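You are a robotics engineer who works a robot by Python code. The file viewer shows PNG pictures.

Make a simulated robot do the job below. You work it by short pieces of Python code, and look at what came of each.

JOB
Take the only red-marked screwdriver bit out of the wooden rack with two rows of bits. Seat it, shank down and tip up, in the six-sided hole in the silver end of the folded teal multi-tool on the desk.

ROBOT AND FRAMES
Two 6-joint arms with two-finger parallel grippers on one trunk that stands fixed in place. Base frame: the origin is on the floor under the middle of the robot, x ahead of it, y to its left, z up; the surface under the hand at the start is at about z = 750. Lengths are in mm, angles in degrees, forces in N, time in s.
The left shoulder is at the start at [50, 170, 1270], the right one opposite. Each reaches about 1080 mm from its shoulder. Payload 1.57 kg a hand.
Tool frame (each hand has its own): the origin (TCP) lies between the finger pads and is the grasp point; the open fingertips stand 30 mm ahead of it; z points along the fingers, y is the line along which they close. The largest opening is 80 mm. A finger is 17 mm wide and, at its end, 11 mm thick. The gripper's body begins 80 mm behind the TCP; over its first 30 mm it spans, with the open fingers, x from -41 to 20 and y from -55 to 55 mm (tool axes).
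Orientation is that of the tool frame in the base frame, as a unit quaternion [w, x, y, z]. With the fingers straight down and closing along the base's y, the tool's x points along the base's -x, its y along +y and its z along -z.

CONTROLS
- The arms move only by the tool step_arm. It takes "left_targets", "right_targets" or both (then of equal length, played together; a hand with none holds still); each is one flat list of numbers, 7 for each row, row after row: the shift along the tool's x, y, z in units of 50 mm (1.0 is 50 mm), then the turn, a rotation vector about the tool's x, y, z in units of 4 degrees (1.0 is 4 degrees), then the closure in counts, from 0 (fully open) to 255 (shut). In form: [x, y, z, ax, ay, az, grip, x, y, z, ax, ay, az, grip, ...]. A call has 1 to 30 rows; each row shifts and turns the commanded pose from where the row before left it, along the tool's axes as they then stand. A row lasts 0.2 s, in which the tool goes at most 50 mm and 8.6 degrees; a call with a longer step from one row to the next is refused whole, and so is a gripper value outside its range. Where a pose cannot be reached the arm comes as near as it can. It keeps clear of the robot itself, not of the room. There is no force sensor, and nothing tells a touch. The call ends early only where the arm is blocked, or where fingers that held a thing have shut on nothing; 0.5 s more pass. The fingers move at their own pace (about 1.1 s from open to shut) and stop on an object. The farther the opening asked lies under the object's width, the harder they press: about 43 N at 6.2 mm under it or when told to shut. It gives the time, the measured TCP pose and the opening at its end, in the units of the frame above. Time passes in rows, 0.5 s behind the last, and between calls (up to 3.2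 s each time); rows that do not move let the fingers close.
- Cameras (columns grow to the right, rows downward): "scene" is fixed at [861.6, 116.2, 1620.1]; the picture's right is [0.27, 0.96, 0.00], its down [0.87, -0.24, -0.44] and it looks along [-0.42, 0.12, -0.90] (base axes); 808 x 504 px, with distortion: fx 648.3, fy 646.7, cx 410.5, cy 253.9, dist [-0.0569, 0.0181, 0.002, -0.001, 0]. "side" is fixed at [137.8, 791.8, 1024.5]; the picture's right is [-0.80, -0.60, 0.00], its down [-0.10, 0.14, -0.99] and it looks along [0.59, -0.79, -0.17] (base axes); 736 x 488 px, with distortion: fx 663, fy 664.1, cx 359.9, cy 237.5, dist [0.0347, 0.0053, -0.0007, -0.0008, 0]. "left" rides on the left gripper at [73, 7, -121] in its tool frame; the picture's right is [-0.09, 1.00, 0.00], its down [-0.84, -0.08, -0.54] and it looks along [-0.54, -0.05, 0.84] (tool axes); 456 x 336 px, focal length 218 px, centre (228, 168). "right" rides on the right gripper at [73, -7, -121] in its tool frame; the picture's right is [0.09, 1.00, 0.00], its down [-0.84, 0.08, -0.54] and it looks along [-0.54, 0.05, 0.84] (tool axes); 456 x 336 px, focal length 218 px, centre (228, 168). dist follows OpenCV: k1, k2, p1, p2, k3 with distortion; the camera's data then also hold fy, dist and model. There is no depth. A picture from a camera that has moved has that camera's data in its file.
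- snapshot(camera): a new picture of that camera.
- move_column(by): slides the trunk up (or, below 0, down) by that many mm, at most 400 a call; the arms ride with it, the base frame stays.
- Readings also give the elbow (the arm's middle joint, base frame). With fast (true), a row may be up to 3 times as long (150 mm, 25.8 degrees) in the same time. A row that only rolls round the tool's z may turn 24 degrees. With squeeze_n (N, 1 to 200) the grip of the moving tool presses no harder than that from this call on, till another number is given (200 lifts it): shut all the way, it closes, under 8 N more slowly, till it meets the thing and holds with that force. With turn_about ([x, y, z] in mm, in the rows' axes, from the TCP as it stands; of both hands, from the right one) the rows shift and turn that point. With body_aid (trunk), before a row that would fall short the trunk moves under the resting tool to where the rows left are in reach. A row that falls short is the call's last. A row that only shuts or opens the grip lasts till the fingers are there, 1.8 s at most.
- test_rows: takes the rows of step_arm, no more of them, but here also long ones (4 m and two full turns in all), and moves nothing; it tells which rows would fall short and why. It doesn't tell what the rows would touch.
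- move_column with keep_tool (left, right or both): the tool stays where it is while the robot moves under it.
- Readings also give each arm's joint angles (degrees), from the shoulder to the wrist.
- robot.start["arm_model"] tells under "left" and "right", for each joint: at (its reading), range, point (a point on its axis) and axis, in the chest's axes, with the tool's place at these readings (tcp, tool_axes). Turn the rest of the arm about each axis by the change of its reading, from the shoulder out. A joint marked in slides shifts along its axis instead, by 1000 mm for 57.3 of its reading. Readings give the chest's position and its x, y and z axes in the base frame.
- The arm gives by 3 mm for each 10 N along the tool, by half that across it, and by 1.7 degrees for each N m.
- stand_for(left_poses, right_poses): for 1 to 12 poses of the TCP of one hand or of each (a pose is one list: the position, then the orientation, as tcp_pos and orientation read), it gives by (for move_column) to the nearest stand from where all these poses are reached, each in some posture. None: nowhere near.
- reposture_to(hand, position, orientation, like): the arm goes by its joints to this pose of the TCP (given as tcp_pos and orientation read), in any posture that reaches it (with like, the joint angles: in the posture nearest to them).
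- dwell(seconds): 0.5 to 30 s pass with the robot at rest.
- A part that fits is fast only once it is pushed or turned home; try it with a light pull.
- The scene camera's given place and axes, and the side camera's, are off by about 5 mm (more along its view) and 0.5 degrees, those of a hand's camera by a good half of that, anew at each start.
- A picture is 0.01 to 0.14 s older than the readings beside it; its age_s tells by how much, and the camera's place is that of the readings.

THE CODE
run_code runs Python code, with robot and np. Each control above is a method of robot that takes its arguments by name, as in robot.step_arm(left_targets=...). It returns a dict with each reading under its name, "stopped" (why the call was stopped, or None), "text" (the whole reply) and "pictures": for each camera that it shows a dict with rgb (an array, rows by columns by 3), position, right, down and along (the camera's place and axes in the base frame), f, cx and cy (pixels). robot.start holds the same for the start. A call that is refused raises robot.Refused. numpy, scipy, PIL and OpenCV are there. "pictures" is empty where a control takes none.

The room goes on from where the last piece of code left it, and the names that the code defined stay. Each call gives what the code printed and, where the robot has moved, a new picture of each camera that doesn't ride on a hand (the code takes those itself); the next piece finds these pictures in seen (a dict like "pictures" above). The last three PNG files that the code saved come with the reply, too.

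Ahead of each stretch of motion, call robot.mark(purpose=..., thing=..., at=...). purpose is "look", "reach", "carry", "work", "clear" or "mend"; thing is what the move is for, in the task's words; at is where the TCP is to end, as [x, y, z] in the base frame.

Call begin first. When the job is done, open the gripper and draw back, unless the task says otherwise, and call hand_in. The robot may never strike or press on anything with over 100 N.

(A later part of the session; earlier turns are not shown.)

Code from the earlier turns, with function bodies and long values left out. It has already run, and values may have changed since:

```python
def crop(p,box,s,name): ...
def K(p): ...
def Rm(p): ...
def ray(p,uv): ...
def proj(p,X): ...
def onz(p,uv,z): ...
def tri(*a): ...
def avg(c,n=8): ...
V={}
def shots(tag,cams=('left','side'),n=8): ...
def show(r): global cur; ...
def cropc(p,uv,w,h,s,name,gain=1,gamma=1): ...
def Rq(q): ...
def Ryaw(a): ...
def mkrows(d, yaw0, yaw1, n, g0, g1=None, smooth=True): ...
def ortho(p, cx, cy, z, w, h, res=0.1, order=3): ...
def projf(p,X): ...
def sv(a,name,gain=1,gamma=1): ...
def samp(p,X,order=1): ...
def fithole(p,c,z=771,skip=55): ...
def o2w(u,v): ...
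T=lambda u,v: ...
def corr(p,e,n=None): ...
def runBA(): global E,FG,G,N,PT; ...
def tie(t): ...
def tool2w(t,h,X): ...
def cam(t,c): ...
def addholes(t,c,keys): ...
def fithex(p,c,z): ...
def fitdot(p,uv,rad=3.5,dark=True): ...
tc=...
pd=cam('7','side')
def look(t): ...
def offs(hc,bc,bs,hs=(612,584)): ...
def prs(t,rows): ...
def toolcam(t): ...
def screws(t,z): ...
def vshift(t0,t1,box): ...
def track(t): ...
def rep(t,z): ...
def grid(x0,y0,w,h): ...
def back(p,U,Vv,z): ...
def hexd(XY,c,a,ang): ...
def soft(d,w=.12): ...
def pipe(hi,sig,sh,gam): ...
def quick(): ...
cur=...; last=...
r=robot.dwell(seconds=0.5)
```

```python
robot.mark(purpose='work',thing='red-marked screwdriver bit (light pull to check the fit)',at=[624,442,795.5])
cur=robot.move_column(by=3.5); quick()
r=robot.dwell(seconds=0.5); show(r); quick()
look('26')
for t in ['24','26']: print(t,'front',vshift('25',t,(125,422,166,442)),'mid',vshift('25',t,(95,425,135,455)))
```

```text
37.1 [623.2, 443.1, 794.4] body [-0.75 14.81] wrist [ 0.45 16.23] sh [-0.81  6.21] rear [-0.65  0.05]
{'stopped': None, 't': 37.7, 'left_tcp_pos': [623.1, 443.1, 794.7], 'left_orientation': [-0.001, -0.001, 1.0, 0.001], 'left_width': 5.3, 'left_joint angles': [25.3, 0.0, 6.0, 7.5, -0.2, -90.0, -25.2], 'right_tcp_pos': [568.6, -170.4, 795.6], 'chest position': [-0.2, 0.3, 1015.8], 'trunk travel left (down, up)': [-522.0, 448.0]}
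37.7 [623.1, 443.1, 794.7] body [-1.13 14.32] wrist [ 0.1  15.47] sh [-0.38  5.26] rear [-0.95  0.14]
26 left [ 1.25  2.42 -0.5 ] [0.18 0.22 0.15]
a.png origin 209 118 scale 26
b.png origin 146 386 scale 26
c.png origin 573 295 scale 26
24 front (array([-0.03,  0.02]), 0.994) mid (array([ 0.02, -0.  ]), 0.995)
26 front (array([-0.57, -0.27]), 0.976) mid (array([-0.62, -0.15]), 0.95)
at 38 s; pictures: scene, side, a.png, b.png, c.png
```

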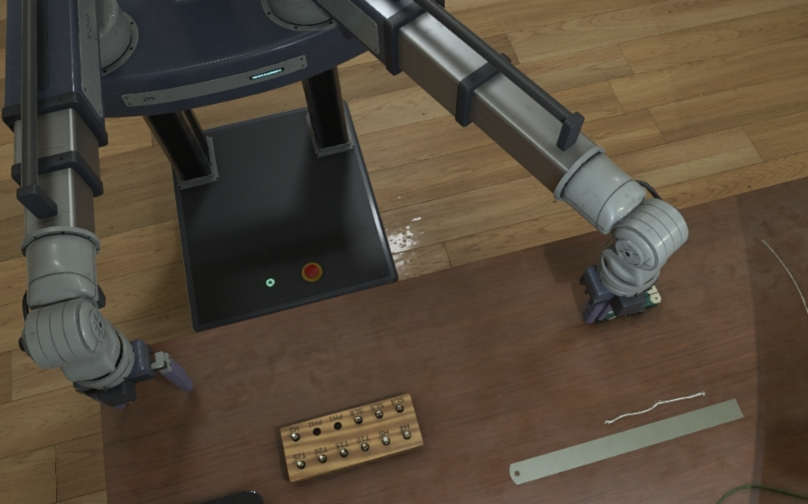

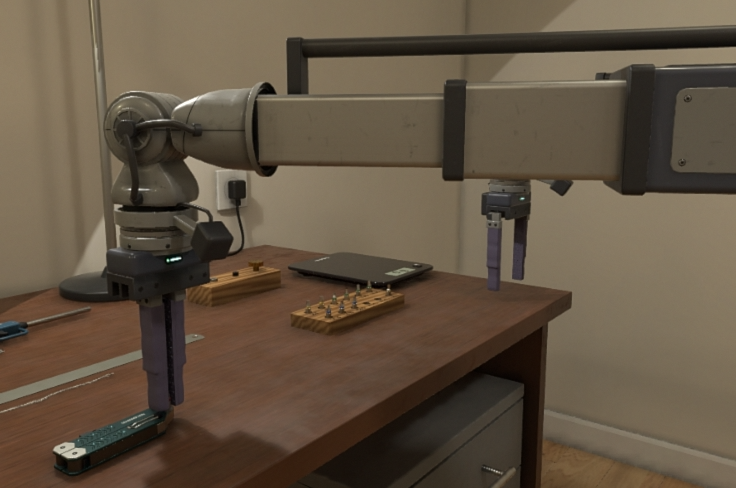

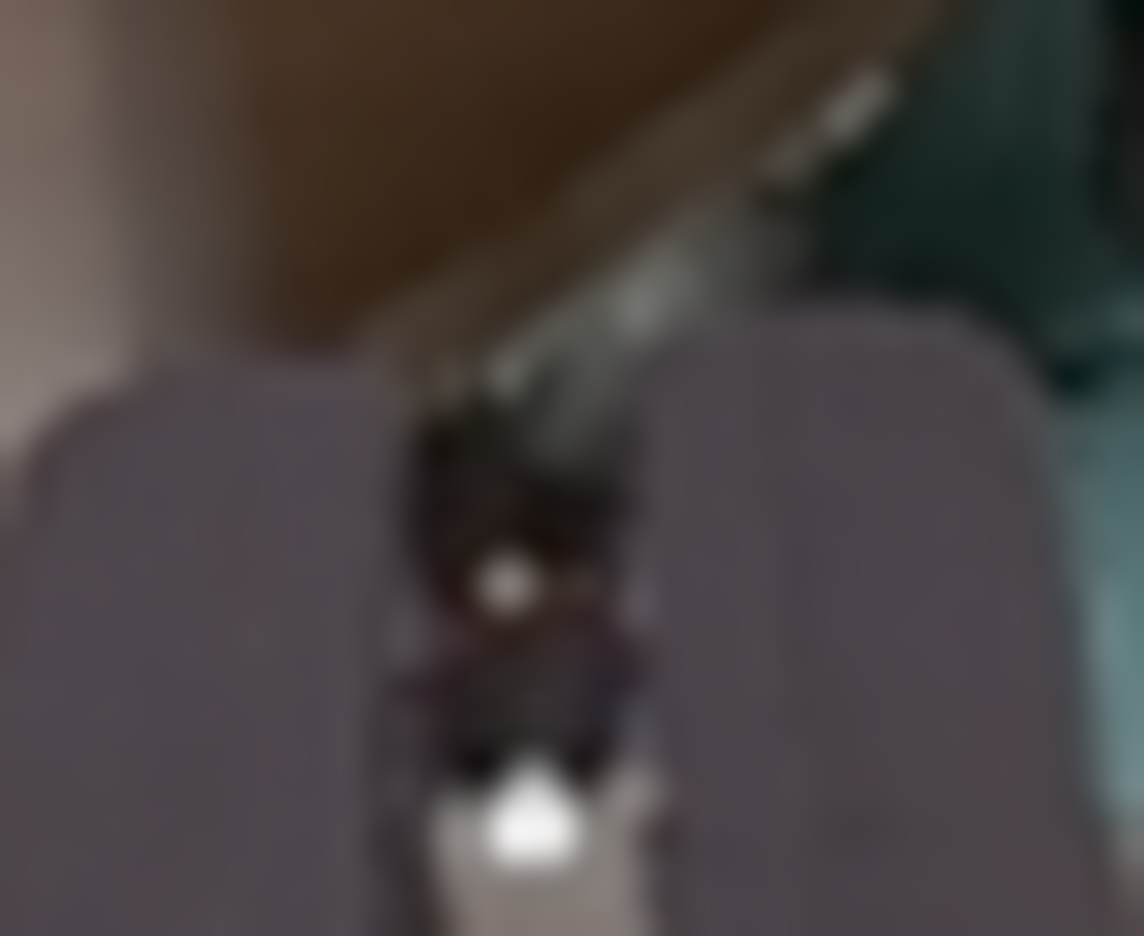

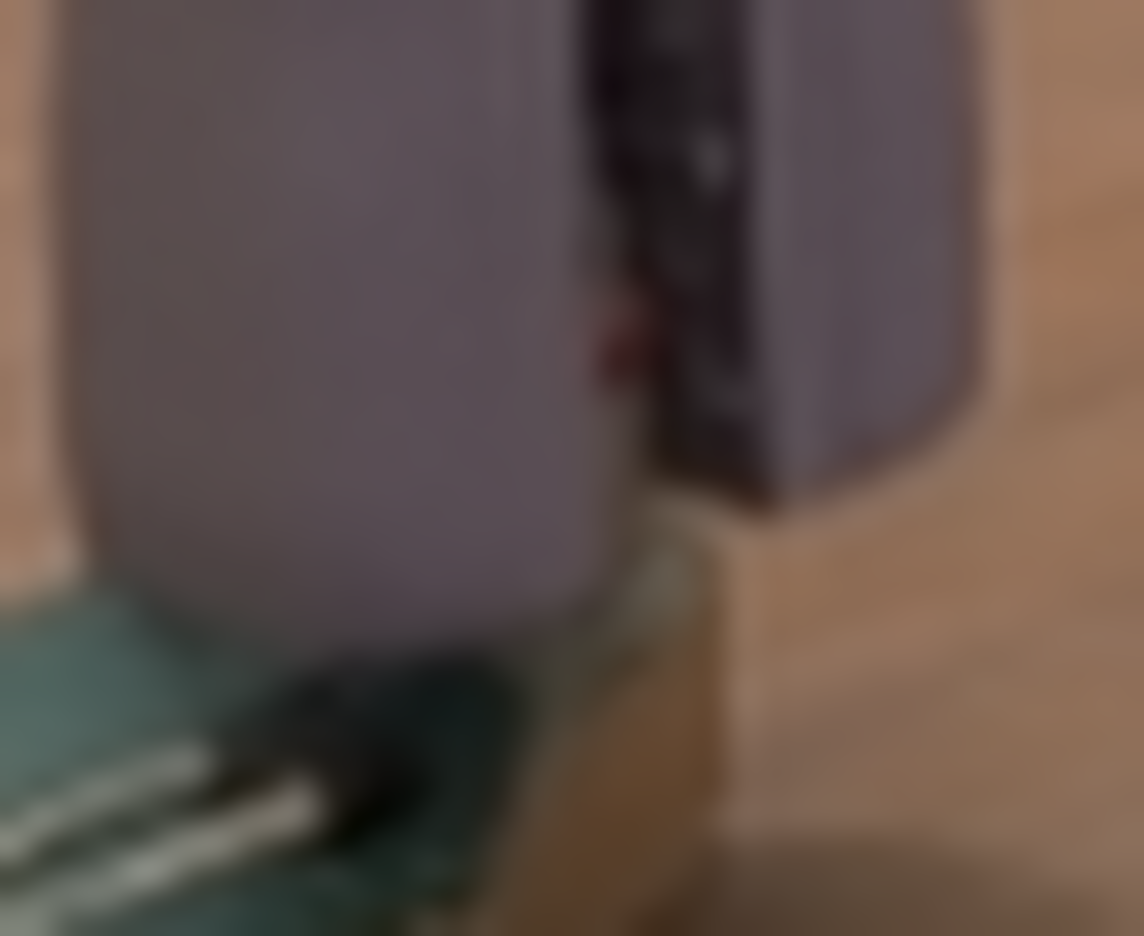

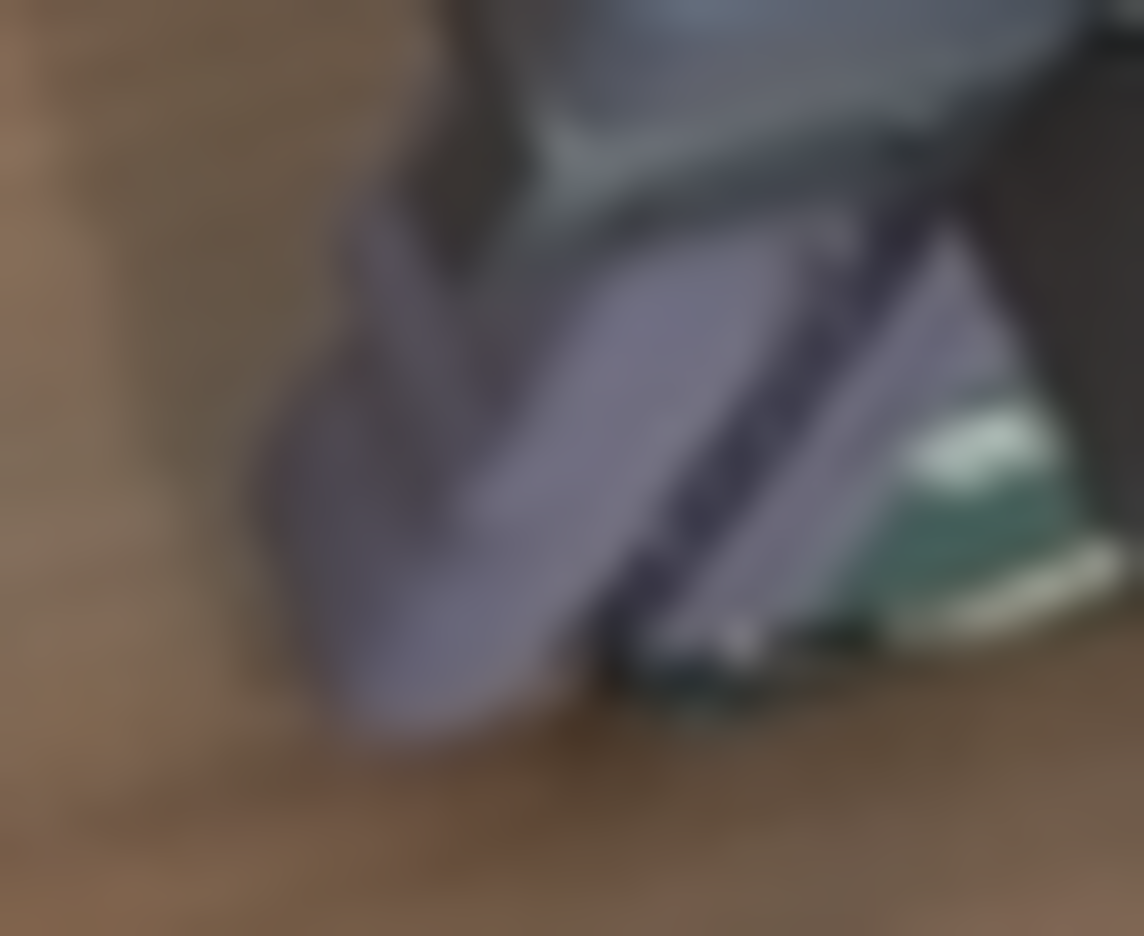

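```python
robot.mark(purpose='work',thing='red-marked screwdriver bit (grip higher to press it home)',at=[623,443,796])
cur=robot.step_arm(left_targets=[0,0,0,0,0,0,206]); show(cur); quick()
look('27')
print('front',vshift('25','27',(125,422,166,442)),'mid',vshift('25','27',(95,425,135,455)))
for t in ['12','22','23','24','25','26','27']:
    g=V[t]['left']['fl'].mean(2); print(t); print(g[145:153,227:232].round().astype(int).T)
```

```text
{'stopped': None, 't': 38.4, 'left_tcp_pos': [624.2, 441.8, 796.0], 'left_orientation': [-0.001, -0.001, 1.0, 0.001], 'left_width': 15.3, 'left_joint angles': [25.2, 0.0, 6.0, 7.5, -0.2, -90.0, -25.2], 'right_tcp_pos': [569.1, -169.9, 796.1], 'chest position': [0.3, 0.3, 1017.7], 'trunk travel left (down, up)': [-522.0, 448.0]}
38.4 [624.2, 441.8, 796.0] body [-0.54 12.93] wrist [ 0.47 14.2 ] sh [-0.4   3.74] rear [0.05 0.01]
27 left [ 1.07 -0.04  0.1 ] [0.14 0.23 0.11]
a.png origin 209 118 scale 26
b.png origin 146 386 scale 26
c.png origin 573 295 scale 26
front (array([ 0.01, -0.14]), 0.98) mid (array([ 0.23, -0.2 ]), 0.957)
12
[[ 19  18  16  42  98 108  80  77]
 [ 22  25  24  95 202 204 131  84]
 [ 27  31  32 102 216 226 191 109]
 [ 24  28  28  96 202 204 131  86]
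 [ 27  30  28  51 102 108  83  84]]
22
[[ 16  15  12  24  72 113  87  81]
 [ 20  19  15  44 129 199 137  85]
 [ 30  29  27 100 214 234 200 111]
 [ 20  23  28 101 211 212 135  83]
 [ 18  19  18  46 104 114  83  80]]
23
[[ 15  11  13  60 115  94  83  82]
 [ 20  14  43 128 199 138  84  79]
 [ 25  22  95 203 233 206 113  79]
 [ 17  14  64 157 211 181 103  81]
 [ 18  14  24  80 133 111  87  85]]
24
[[ 14  11   9  54 116 103  95  92]
 [ 20  16  44 128 198 142  95  89]
 [ 27  27  93 199 232 206 118  88]
 [ 22  18  44 128 207 183 109  89]
 [ 16  11  12  67 133 114  94  92]]
25
[[ 15  12   7  48 111 117 100  95]
 [ 19  16  44 128 206 188 113  93]
 [ 23  25  94 198 233 216 122  91]
 [ 21  17  44 127 208 199 117  93]
 [ 16  13  12  52 109 114  96  95]]
26
[[ 16  13   8  49 113 124  99  91]
 [ 20  17  40 121 210 207 120  89]
 [ 24  26  82 180 231 219 122  88]
 [ 25  21  41 121 207 196 114  89]
 [ 21  15  13  53 109 114  96  93]]
27
[[ 62  73  93 100 101  96  91  86]
 [ 49  99 112  98  98  98  93  86]
 [100 207 210 140 100  97  95  89]
 [ 98 209 230 198 120  97  96  90]
 [ 46 126 195 139  97  96  96  90]]
at 38 s; pictures: scene, side, a.png, b.png, c.png
```

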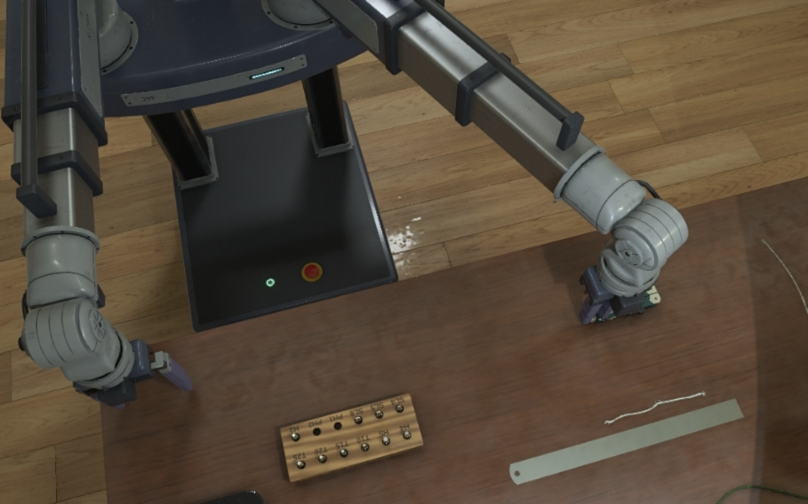

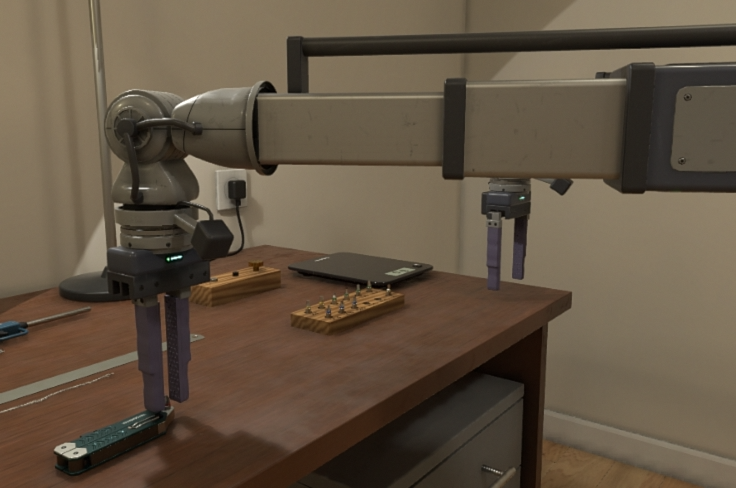

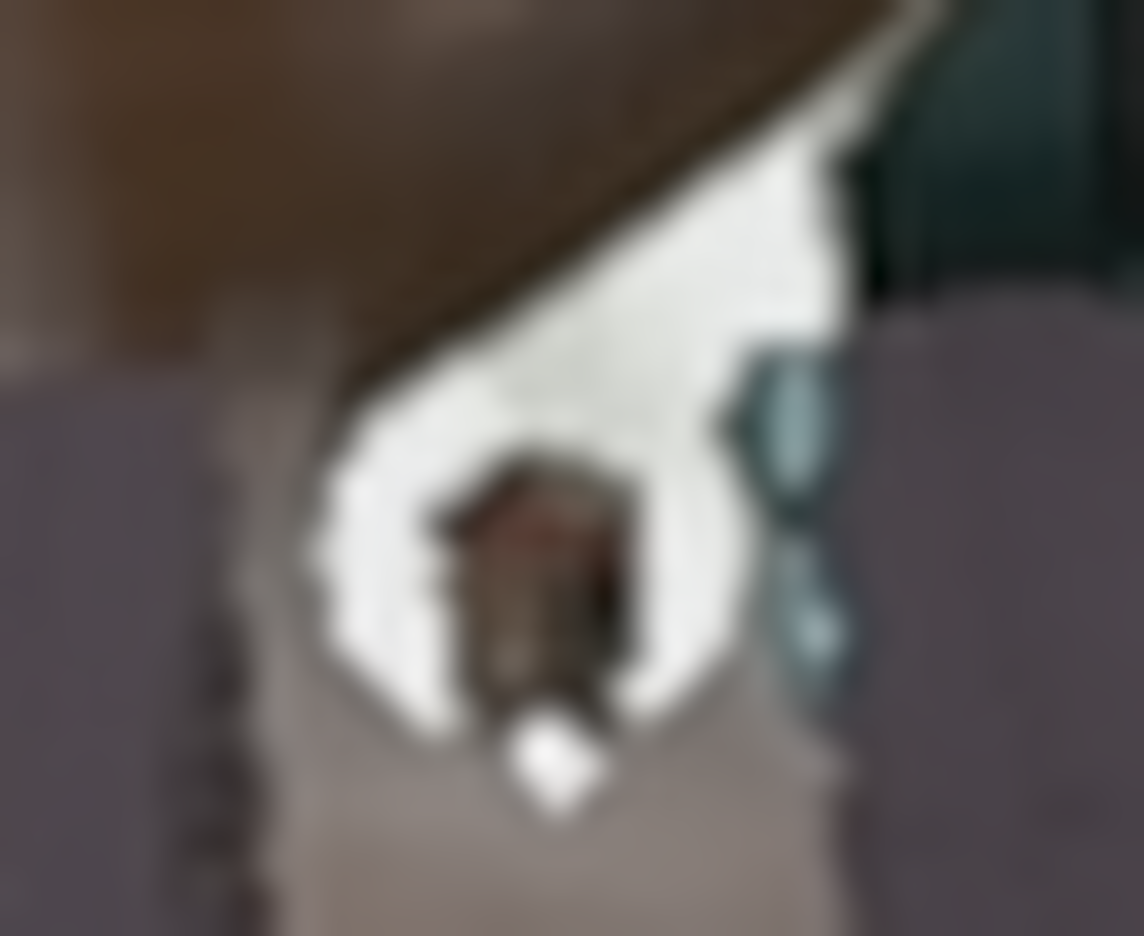

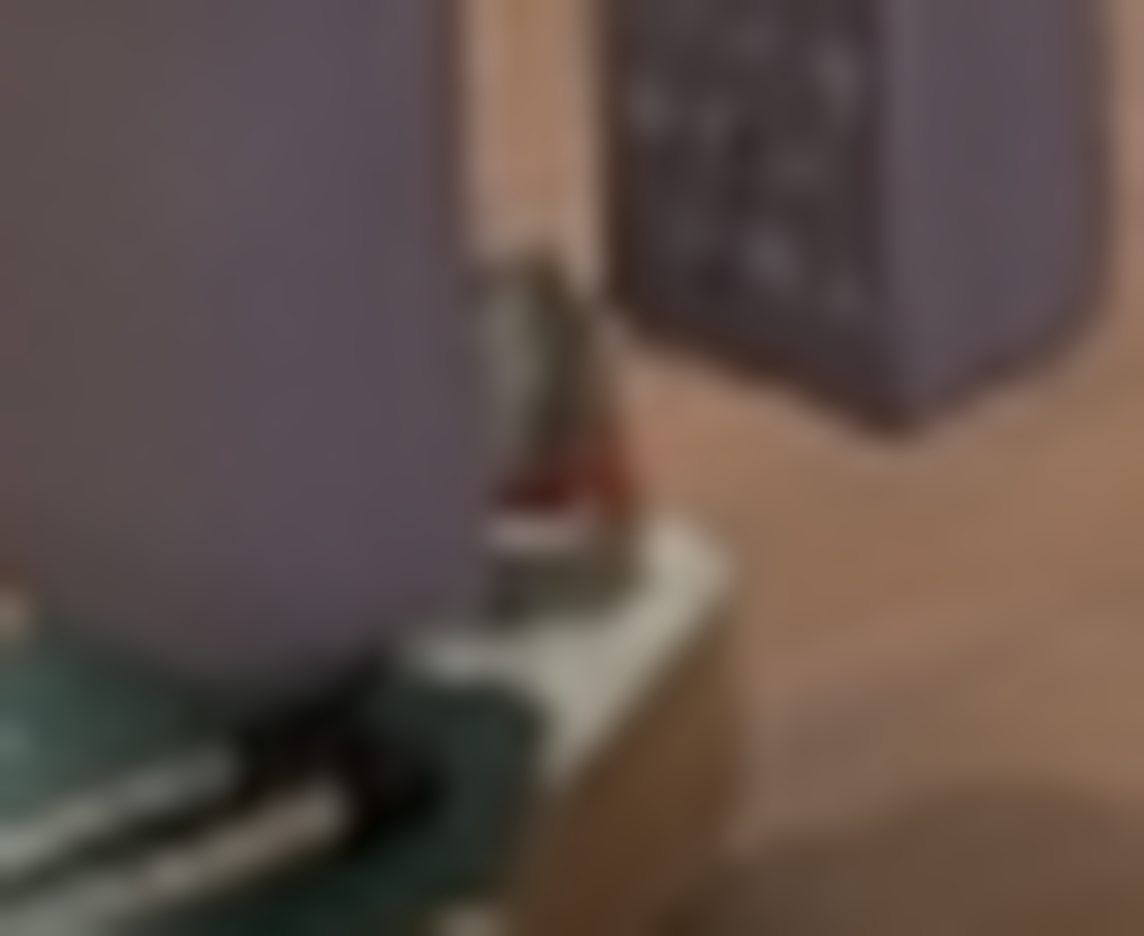

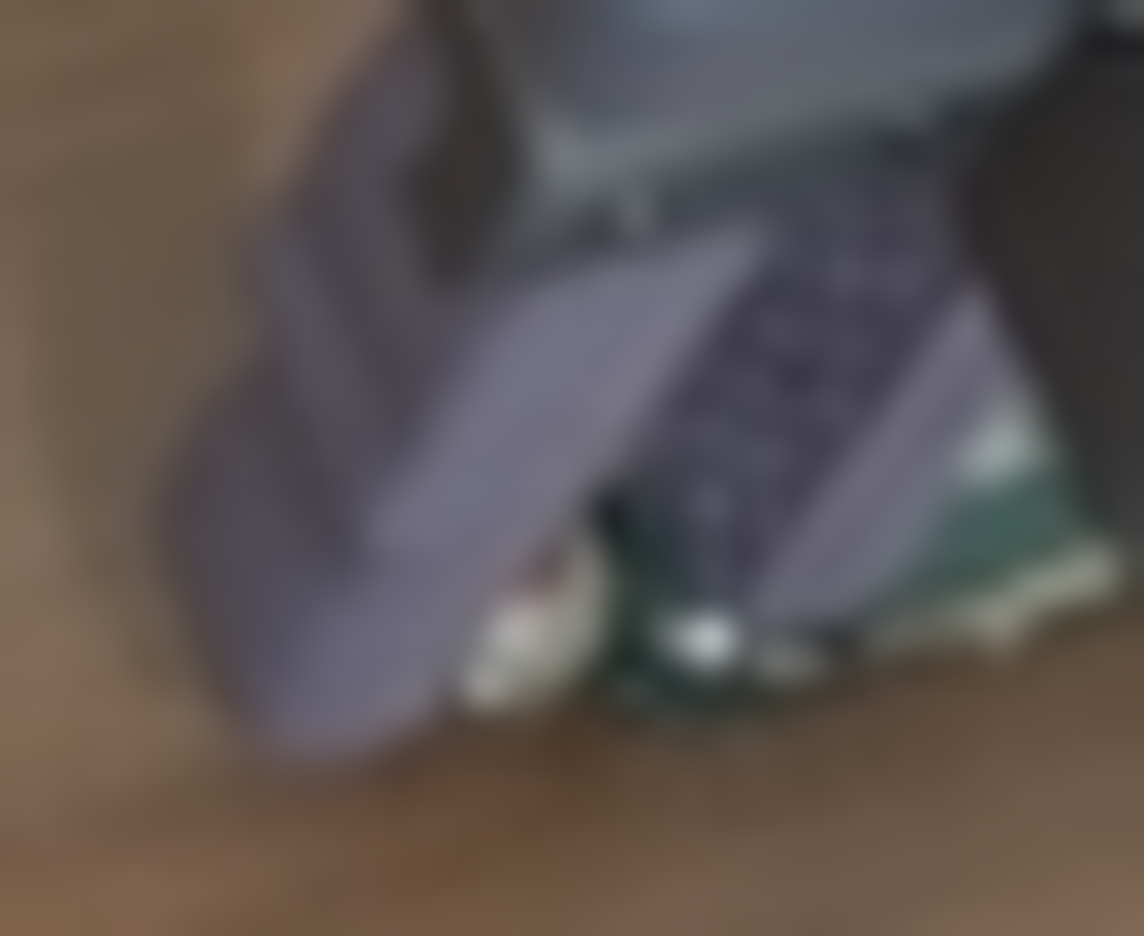

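```python
cropc(V['27']['side'],(160,416),50,46,22,'a.png',1.8,.75)
cropc(V['8']['side'],(160,416),50,46,22,'b.png',1.8,.75)
o=np.array([135,393])
for dz in [0,-5,-10,-12,-14]:
    print(dz,[((projf(pd,PT['hole']+[dx,dy,dz])[0]-o)*22).round().tolist() for dx,dy in [(0,0),(-3.8,-5.3),(-20.5,20),(-20.5,30)]])
cropc(V['8']['side'],(76,456),50,46,22,'c.png',1.8,.75)
o=np.array([51,433])
for dz in [0,-5,-10,-15]:
    print(dz,[((projf(pd,PT['sA']+[dx,dy,dz])[0]-o)*22).round().tolist() for dx,dy in [(0,0),(-7,3),(-3,7)]])
print(onz(tc,(209+556/26,118+765/26),16.3+5.5), onz(tc,(209+540/26,118+560/26),35.1))
```

```text
a.png origin 135 393 scale 22
b.png origin 135 393 scale 22
0 [[760.0, 339.0], [922.0, 318.0], [666.0, 641.0], [453.0, 733.0]]
-5 [[765.0, 452.0], [927.0, 431.0], [672.0, 759.0], [459.0, 852.0]]
-10 [[770.0, 564.0], [932.0, 543.0], [678.0, 877.0], [465.0, 971.0]]
-12 [[773.0, 609.0], [934.0, 588.0], [680.0, 923.0], [468.0, 1019.0]]
-14 [[775.0, 654.0], [936.0, 632.0], [682.0, 970.0], [470.0, 1067.0]]
c.png origin 51 433 scale 22
0 [[560.0, 410.0], [589.0, 502.0], [418.0, 515.0]]
-5 [[569.0, 541.0], [598.0, 634.0], [427.0, 647.0]]
-10 [[578.0, 671.0], [607.0, 766.0], [437.0, 779.0]]
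-15 [[587.0, 801.0], [616.0, 897.0], [446.0, 911.0]]
[-0.62  0.52 21.8 ] [-0.74  0.2  35.1 ]
at 38 s; pictures: a.png, b.png, c.png
```

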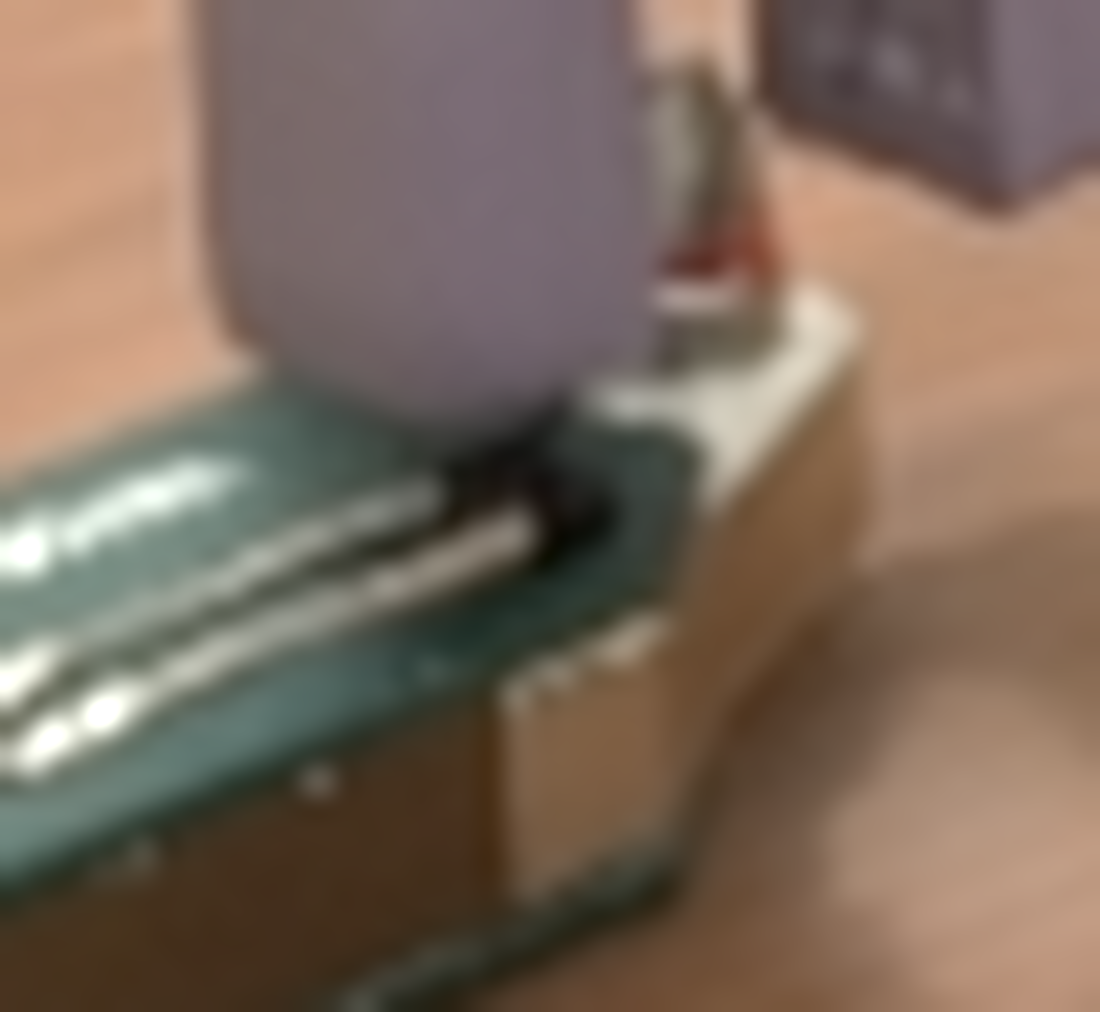

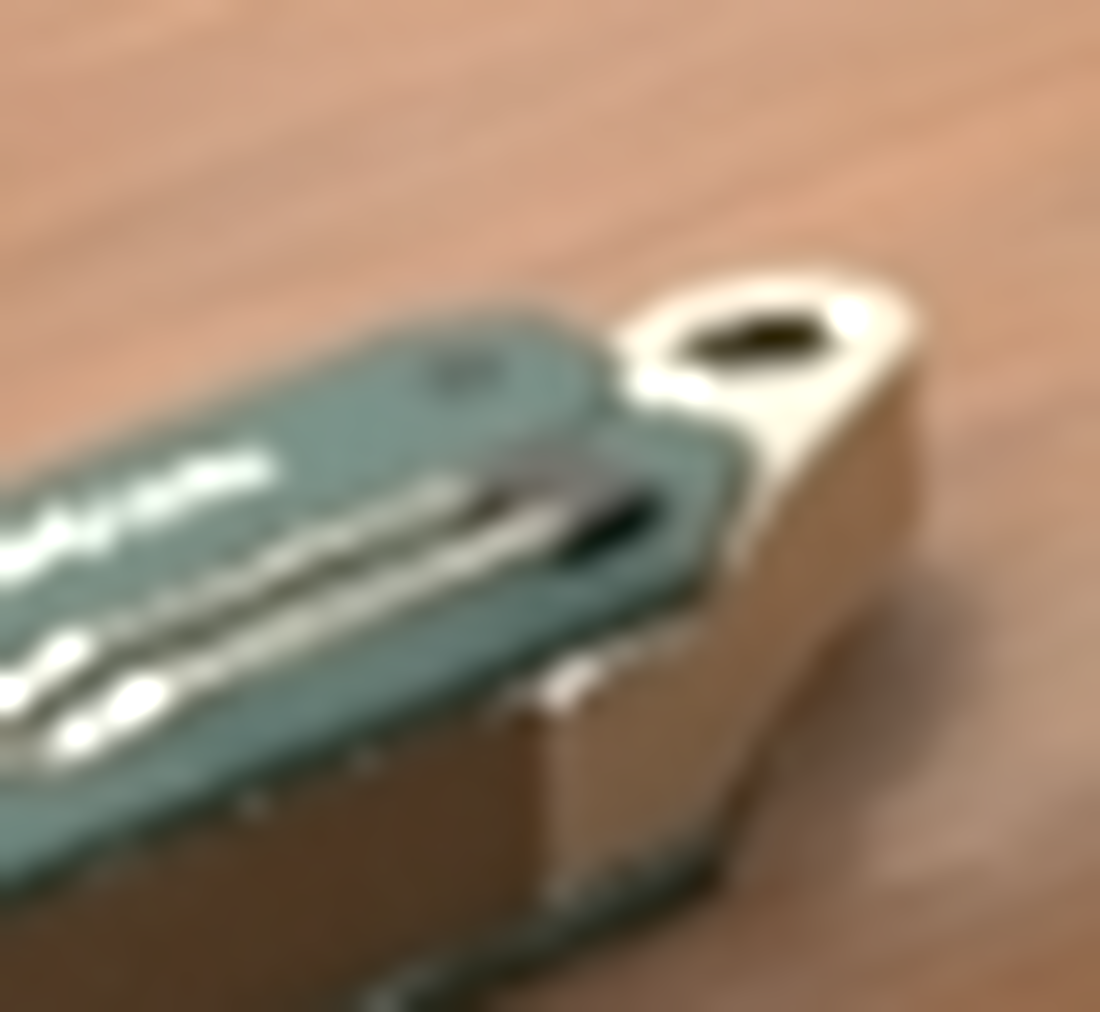

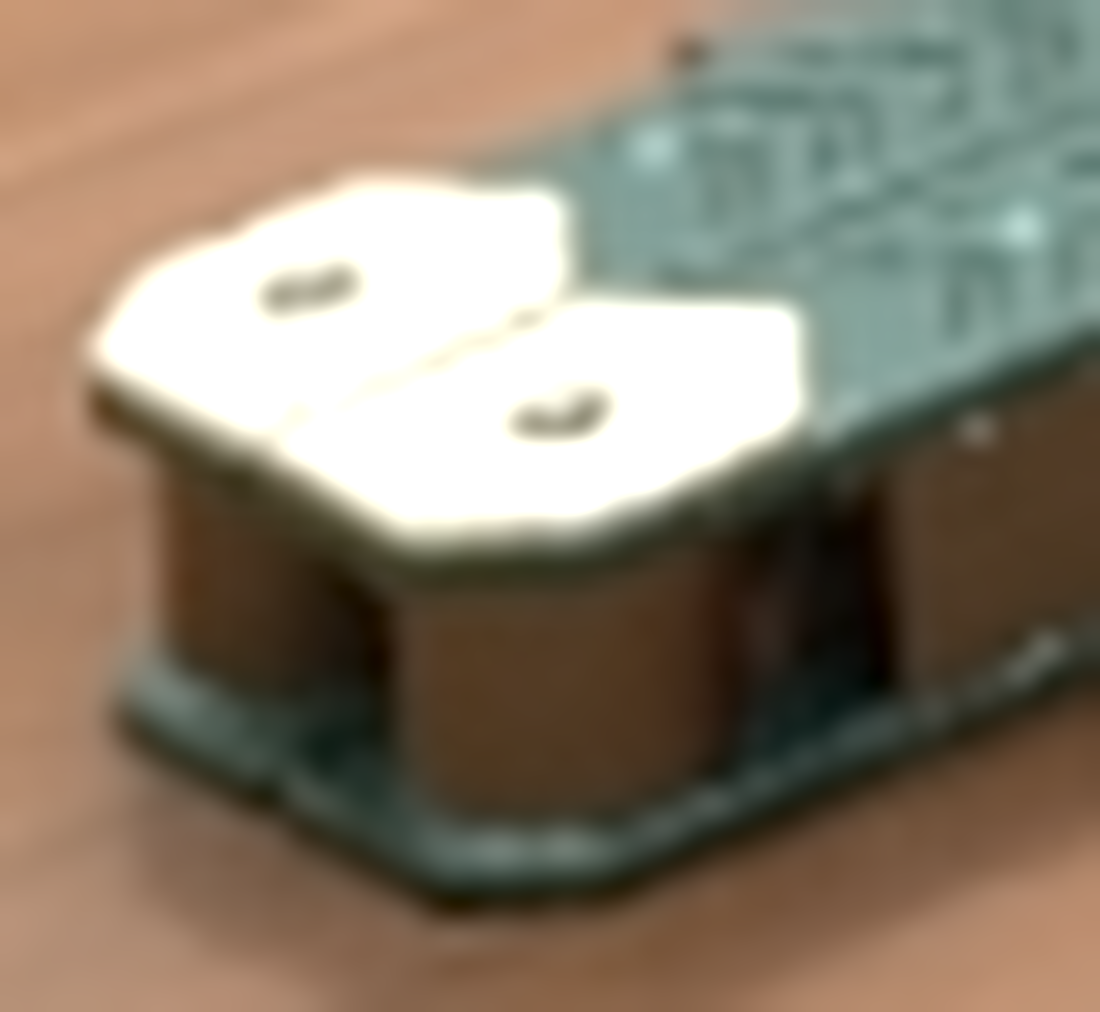

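```python
robot.mark(purpose='work',thing='red-marked screwdriver bit (grip higher to press it home)',at=[624,442,793.5])
cur=robot.move_column(by=-2.2); quick()
cur=robot.step_arm(left_targets=[0,0,0,0,0,0,255],squeeze_n=30); show(cur); quick()
look('28')
def toolshift(t0,t): print('front',vshift(t0,t,(125,422,166,442)),'mid',vshift(t0,t,(95,425,135,455)),'rear',vshift(t0,t,(52,436,95,462)))
def tipm(t): print(V[t]['left']['fl'].mean(2)[144:153,227:233].round().astype(int).T)
toolshift('27','28'); tipm('28')
```

```text
39.0 [625.3, 443.0, 794.3] body [-0.58 14.96] wrist [ 0.48 16.47] sh [-0.23  6.63] rear [0.05 0.01]
{'stopped': None, 't': 40.0, 'left_tcp_pos': [623.2, 441.8, 795.8], 'left_orientation': [-0.001, -0.001, 1.0, 0.002], 'left_width': 5.3, 'left_joint angles': [25.3, 0.0, 6.0, 7.5, -0.3, -89.9, -25.2], 'right_tcp_pos': [569.2, -169.9, 794.7], 'chest position': [0.7, 1.2, 1014.7], 'trunk travel left (down, up)': [-520.0, 450.0]}
40.0 [623.2, 441.8, 795.8] body [-0.24 15.1 ] wrist [ 1.08 16.42] sh [-0.11  6.56] rear [-0.28  0.12]
28 left [1.77 0.57 1.56] [0.21 0.18 0.16]
a.png origin 209 118 scale 26
b.png origin 146 386 scale 26
c.png origin 573 295 scale 26
front (array([-0.02,  0.16]), 0.981) mid (array([-0.09,  0.18]), 0.956) rear (array([-0.3 ,  0.11]), 0.996)
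[[ 18  15  20  67 116 104 103 100  96]
 [ 22  13  42 126 193 121  96  98  96]
 [ 39  26  98 209 219 138  96  96  95]
 [ 23  24  98 209 229 196 117  96  96]
 [ 16  16  44 127 195 138  95  96  96]
 [ 16  18  34  78 112  91  90  96  96]]
at 40 s; pictures: scene, side, a.png, b.png, c.png
```

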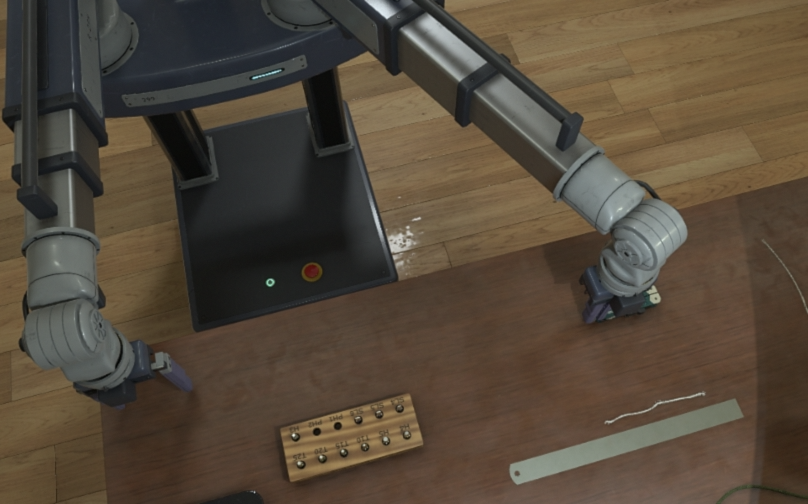

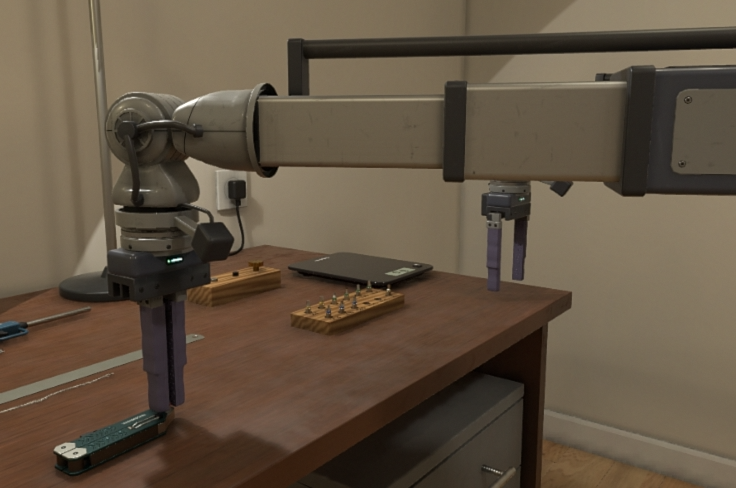

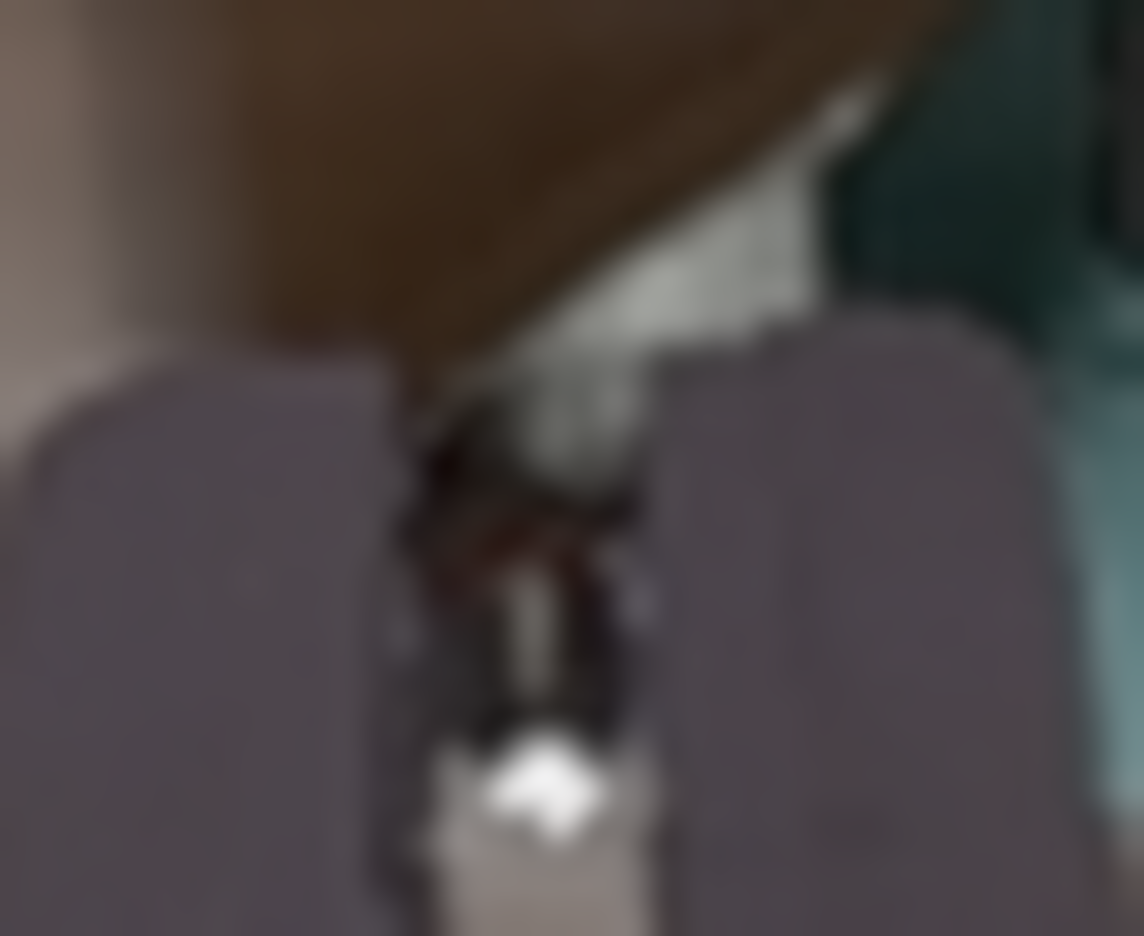

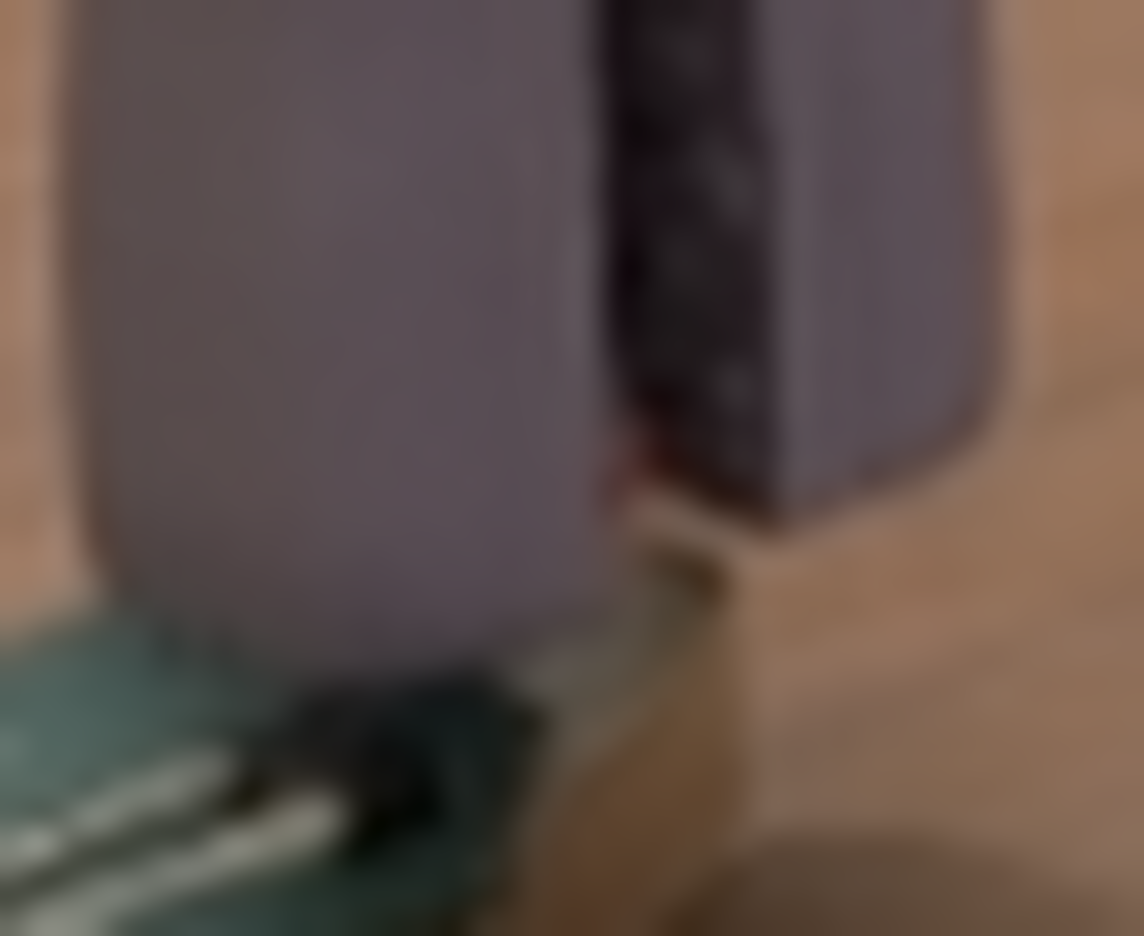

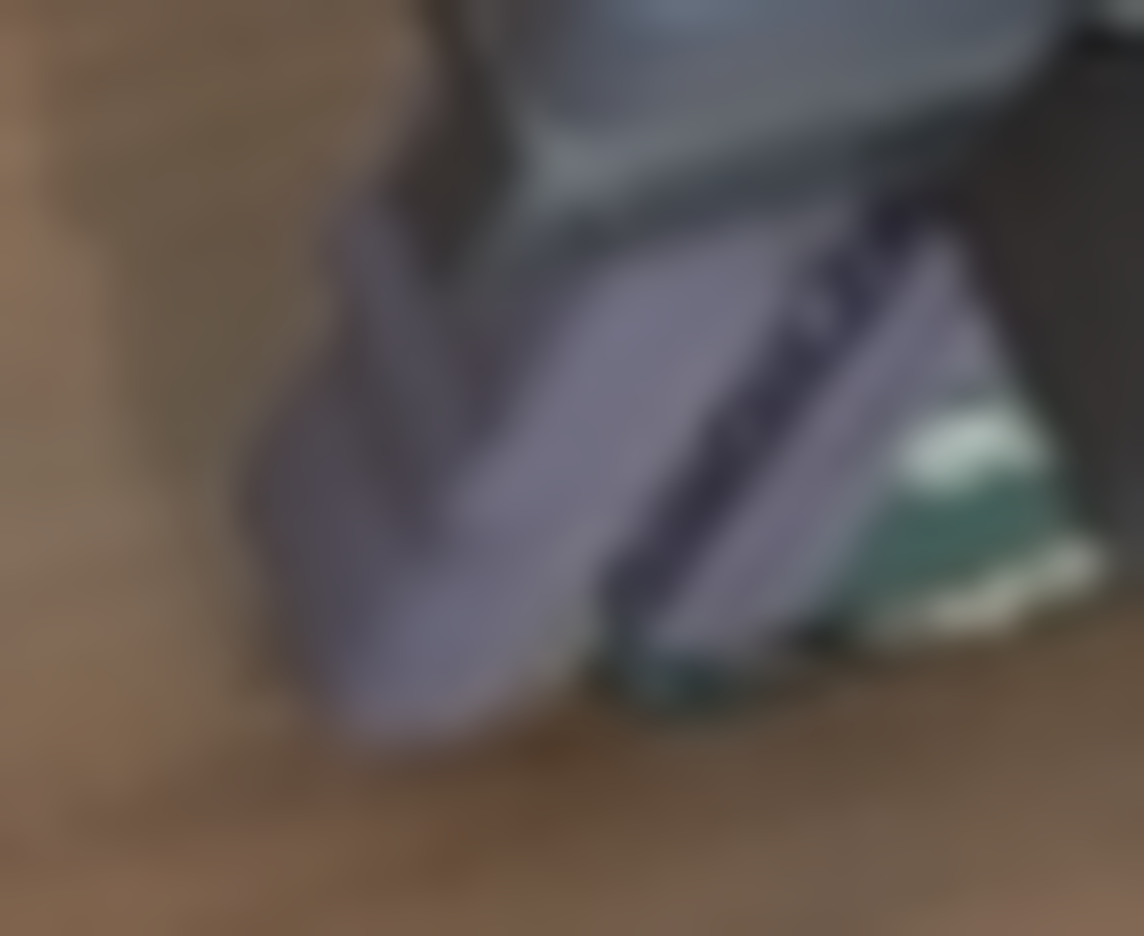

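```python
robot.mark(purpose='work',thing='red-marked screwdriver bit (press home)',at=[624,442,793])
cur=robot.move_column(by=-1.8); quick()
shots('29',('left','side'),8); toolshift('28','29'); tipm('29')
robot.mark(purpose='work',thing='red-marked screwdriver bit (light pull to check the fit)',at=[624,442,797])
cur=robot.move_column(by=5.2); quick()
cur=robot.dwell(seconds=0.6); show(cur); quick()
look('30'); toolshift('28','30'); tipm('30')
```

```text
40.9 [623.0, 441.6, 795.5] body [ 0.45 15.44] wrist [ 2.13 16.79] sh [2.04 7.84] rear [-0.29  0.1 ]
front (array([ 0.05, -0.02]), 0.999) mid (array([ 0.01, -0.03]), 0.993) rear (array([-0.01, -0.04]), 0.999)
[[ 15  12  16  61 115 102 103 101  94]
 [ 18  13  43 128 198 141  99  98  96]
 [ 20  20 100 212 234 212 123  96  97]
 [ 17  20 100 210 229 210 122  95  97]
 [ 18  15  43 116 163 129  97  97  98]
 [ 19  22  34  73 102  90  93  98  98]]
41.7 [623.3, 442.2, 796.6] body [-1.48 12.85] wrist [-0.58 13.84] sh [-0.08  3.26] rear [-0.5   0.18]
{'stopped': None, 't': 42.3, 'left_tcp_pos': [623.3, 442.1, 796.7], 'left_orientation': [0.0, -0.001, 1.0, 0.0], 'left_width': 5.1, 'left_joint angles': [25.4, 0.0, 6.0, 7.5, -0.1, -90.1, -25.3], 'right_tcp_pos': [569.1, -170.1, 796.2], 'chest position': [0.5, 0.2, 1017.4], 'trunk travel left (down, up)': [-523.0, 447.0]}
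42.3 [623.3, 442.1, 796.7] body [-1.45 12.33] wrist [-0.52 13.25] sh [-0.01  2.53] rear [-0.47  0.18]
30 left [ 0.22  0.27 -0.64] [-0.04  0.21  0.16]
a.png origin 209 118 scale 26
b.png origin 146 386 scale 26
c.png origin 573 295 scale 26
front (array([-0.25, -0.02]), 0.988) mid (array([-0.36,  0.05]), 0.983) rear (array([-0.23,  0.06]), 0.997)
[[ 10   7  12  62 118 101  96  91  84]
 [ 16  12  42 126 196 139  93  90  86]
 [ 21  20  94 201 230 209 119  89  88]
 [ 16  16  70 166 218 208 120  89  88]
 [ 16  12  28  95 161 130  96  93  90]
 [ 17  21  38  76 104  93  94  95  92]]
at 42 s; pictures: scene, side, a.png, b.png, c.png
```

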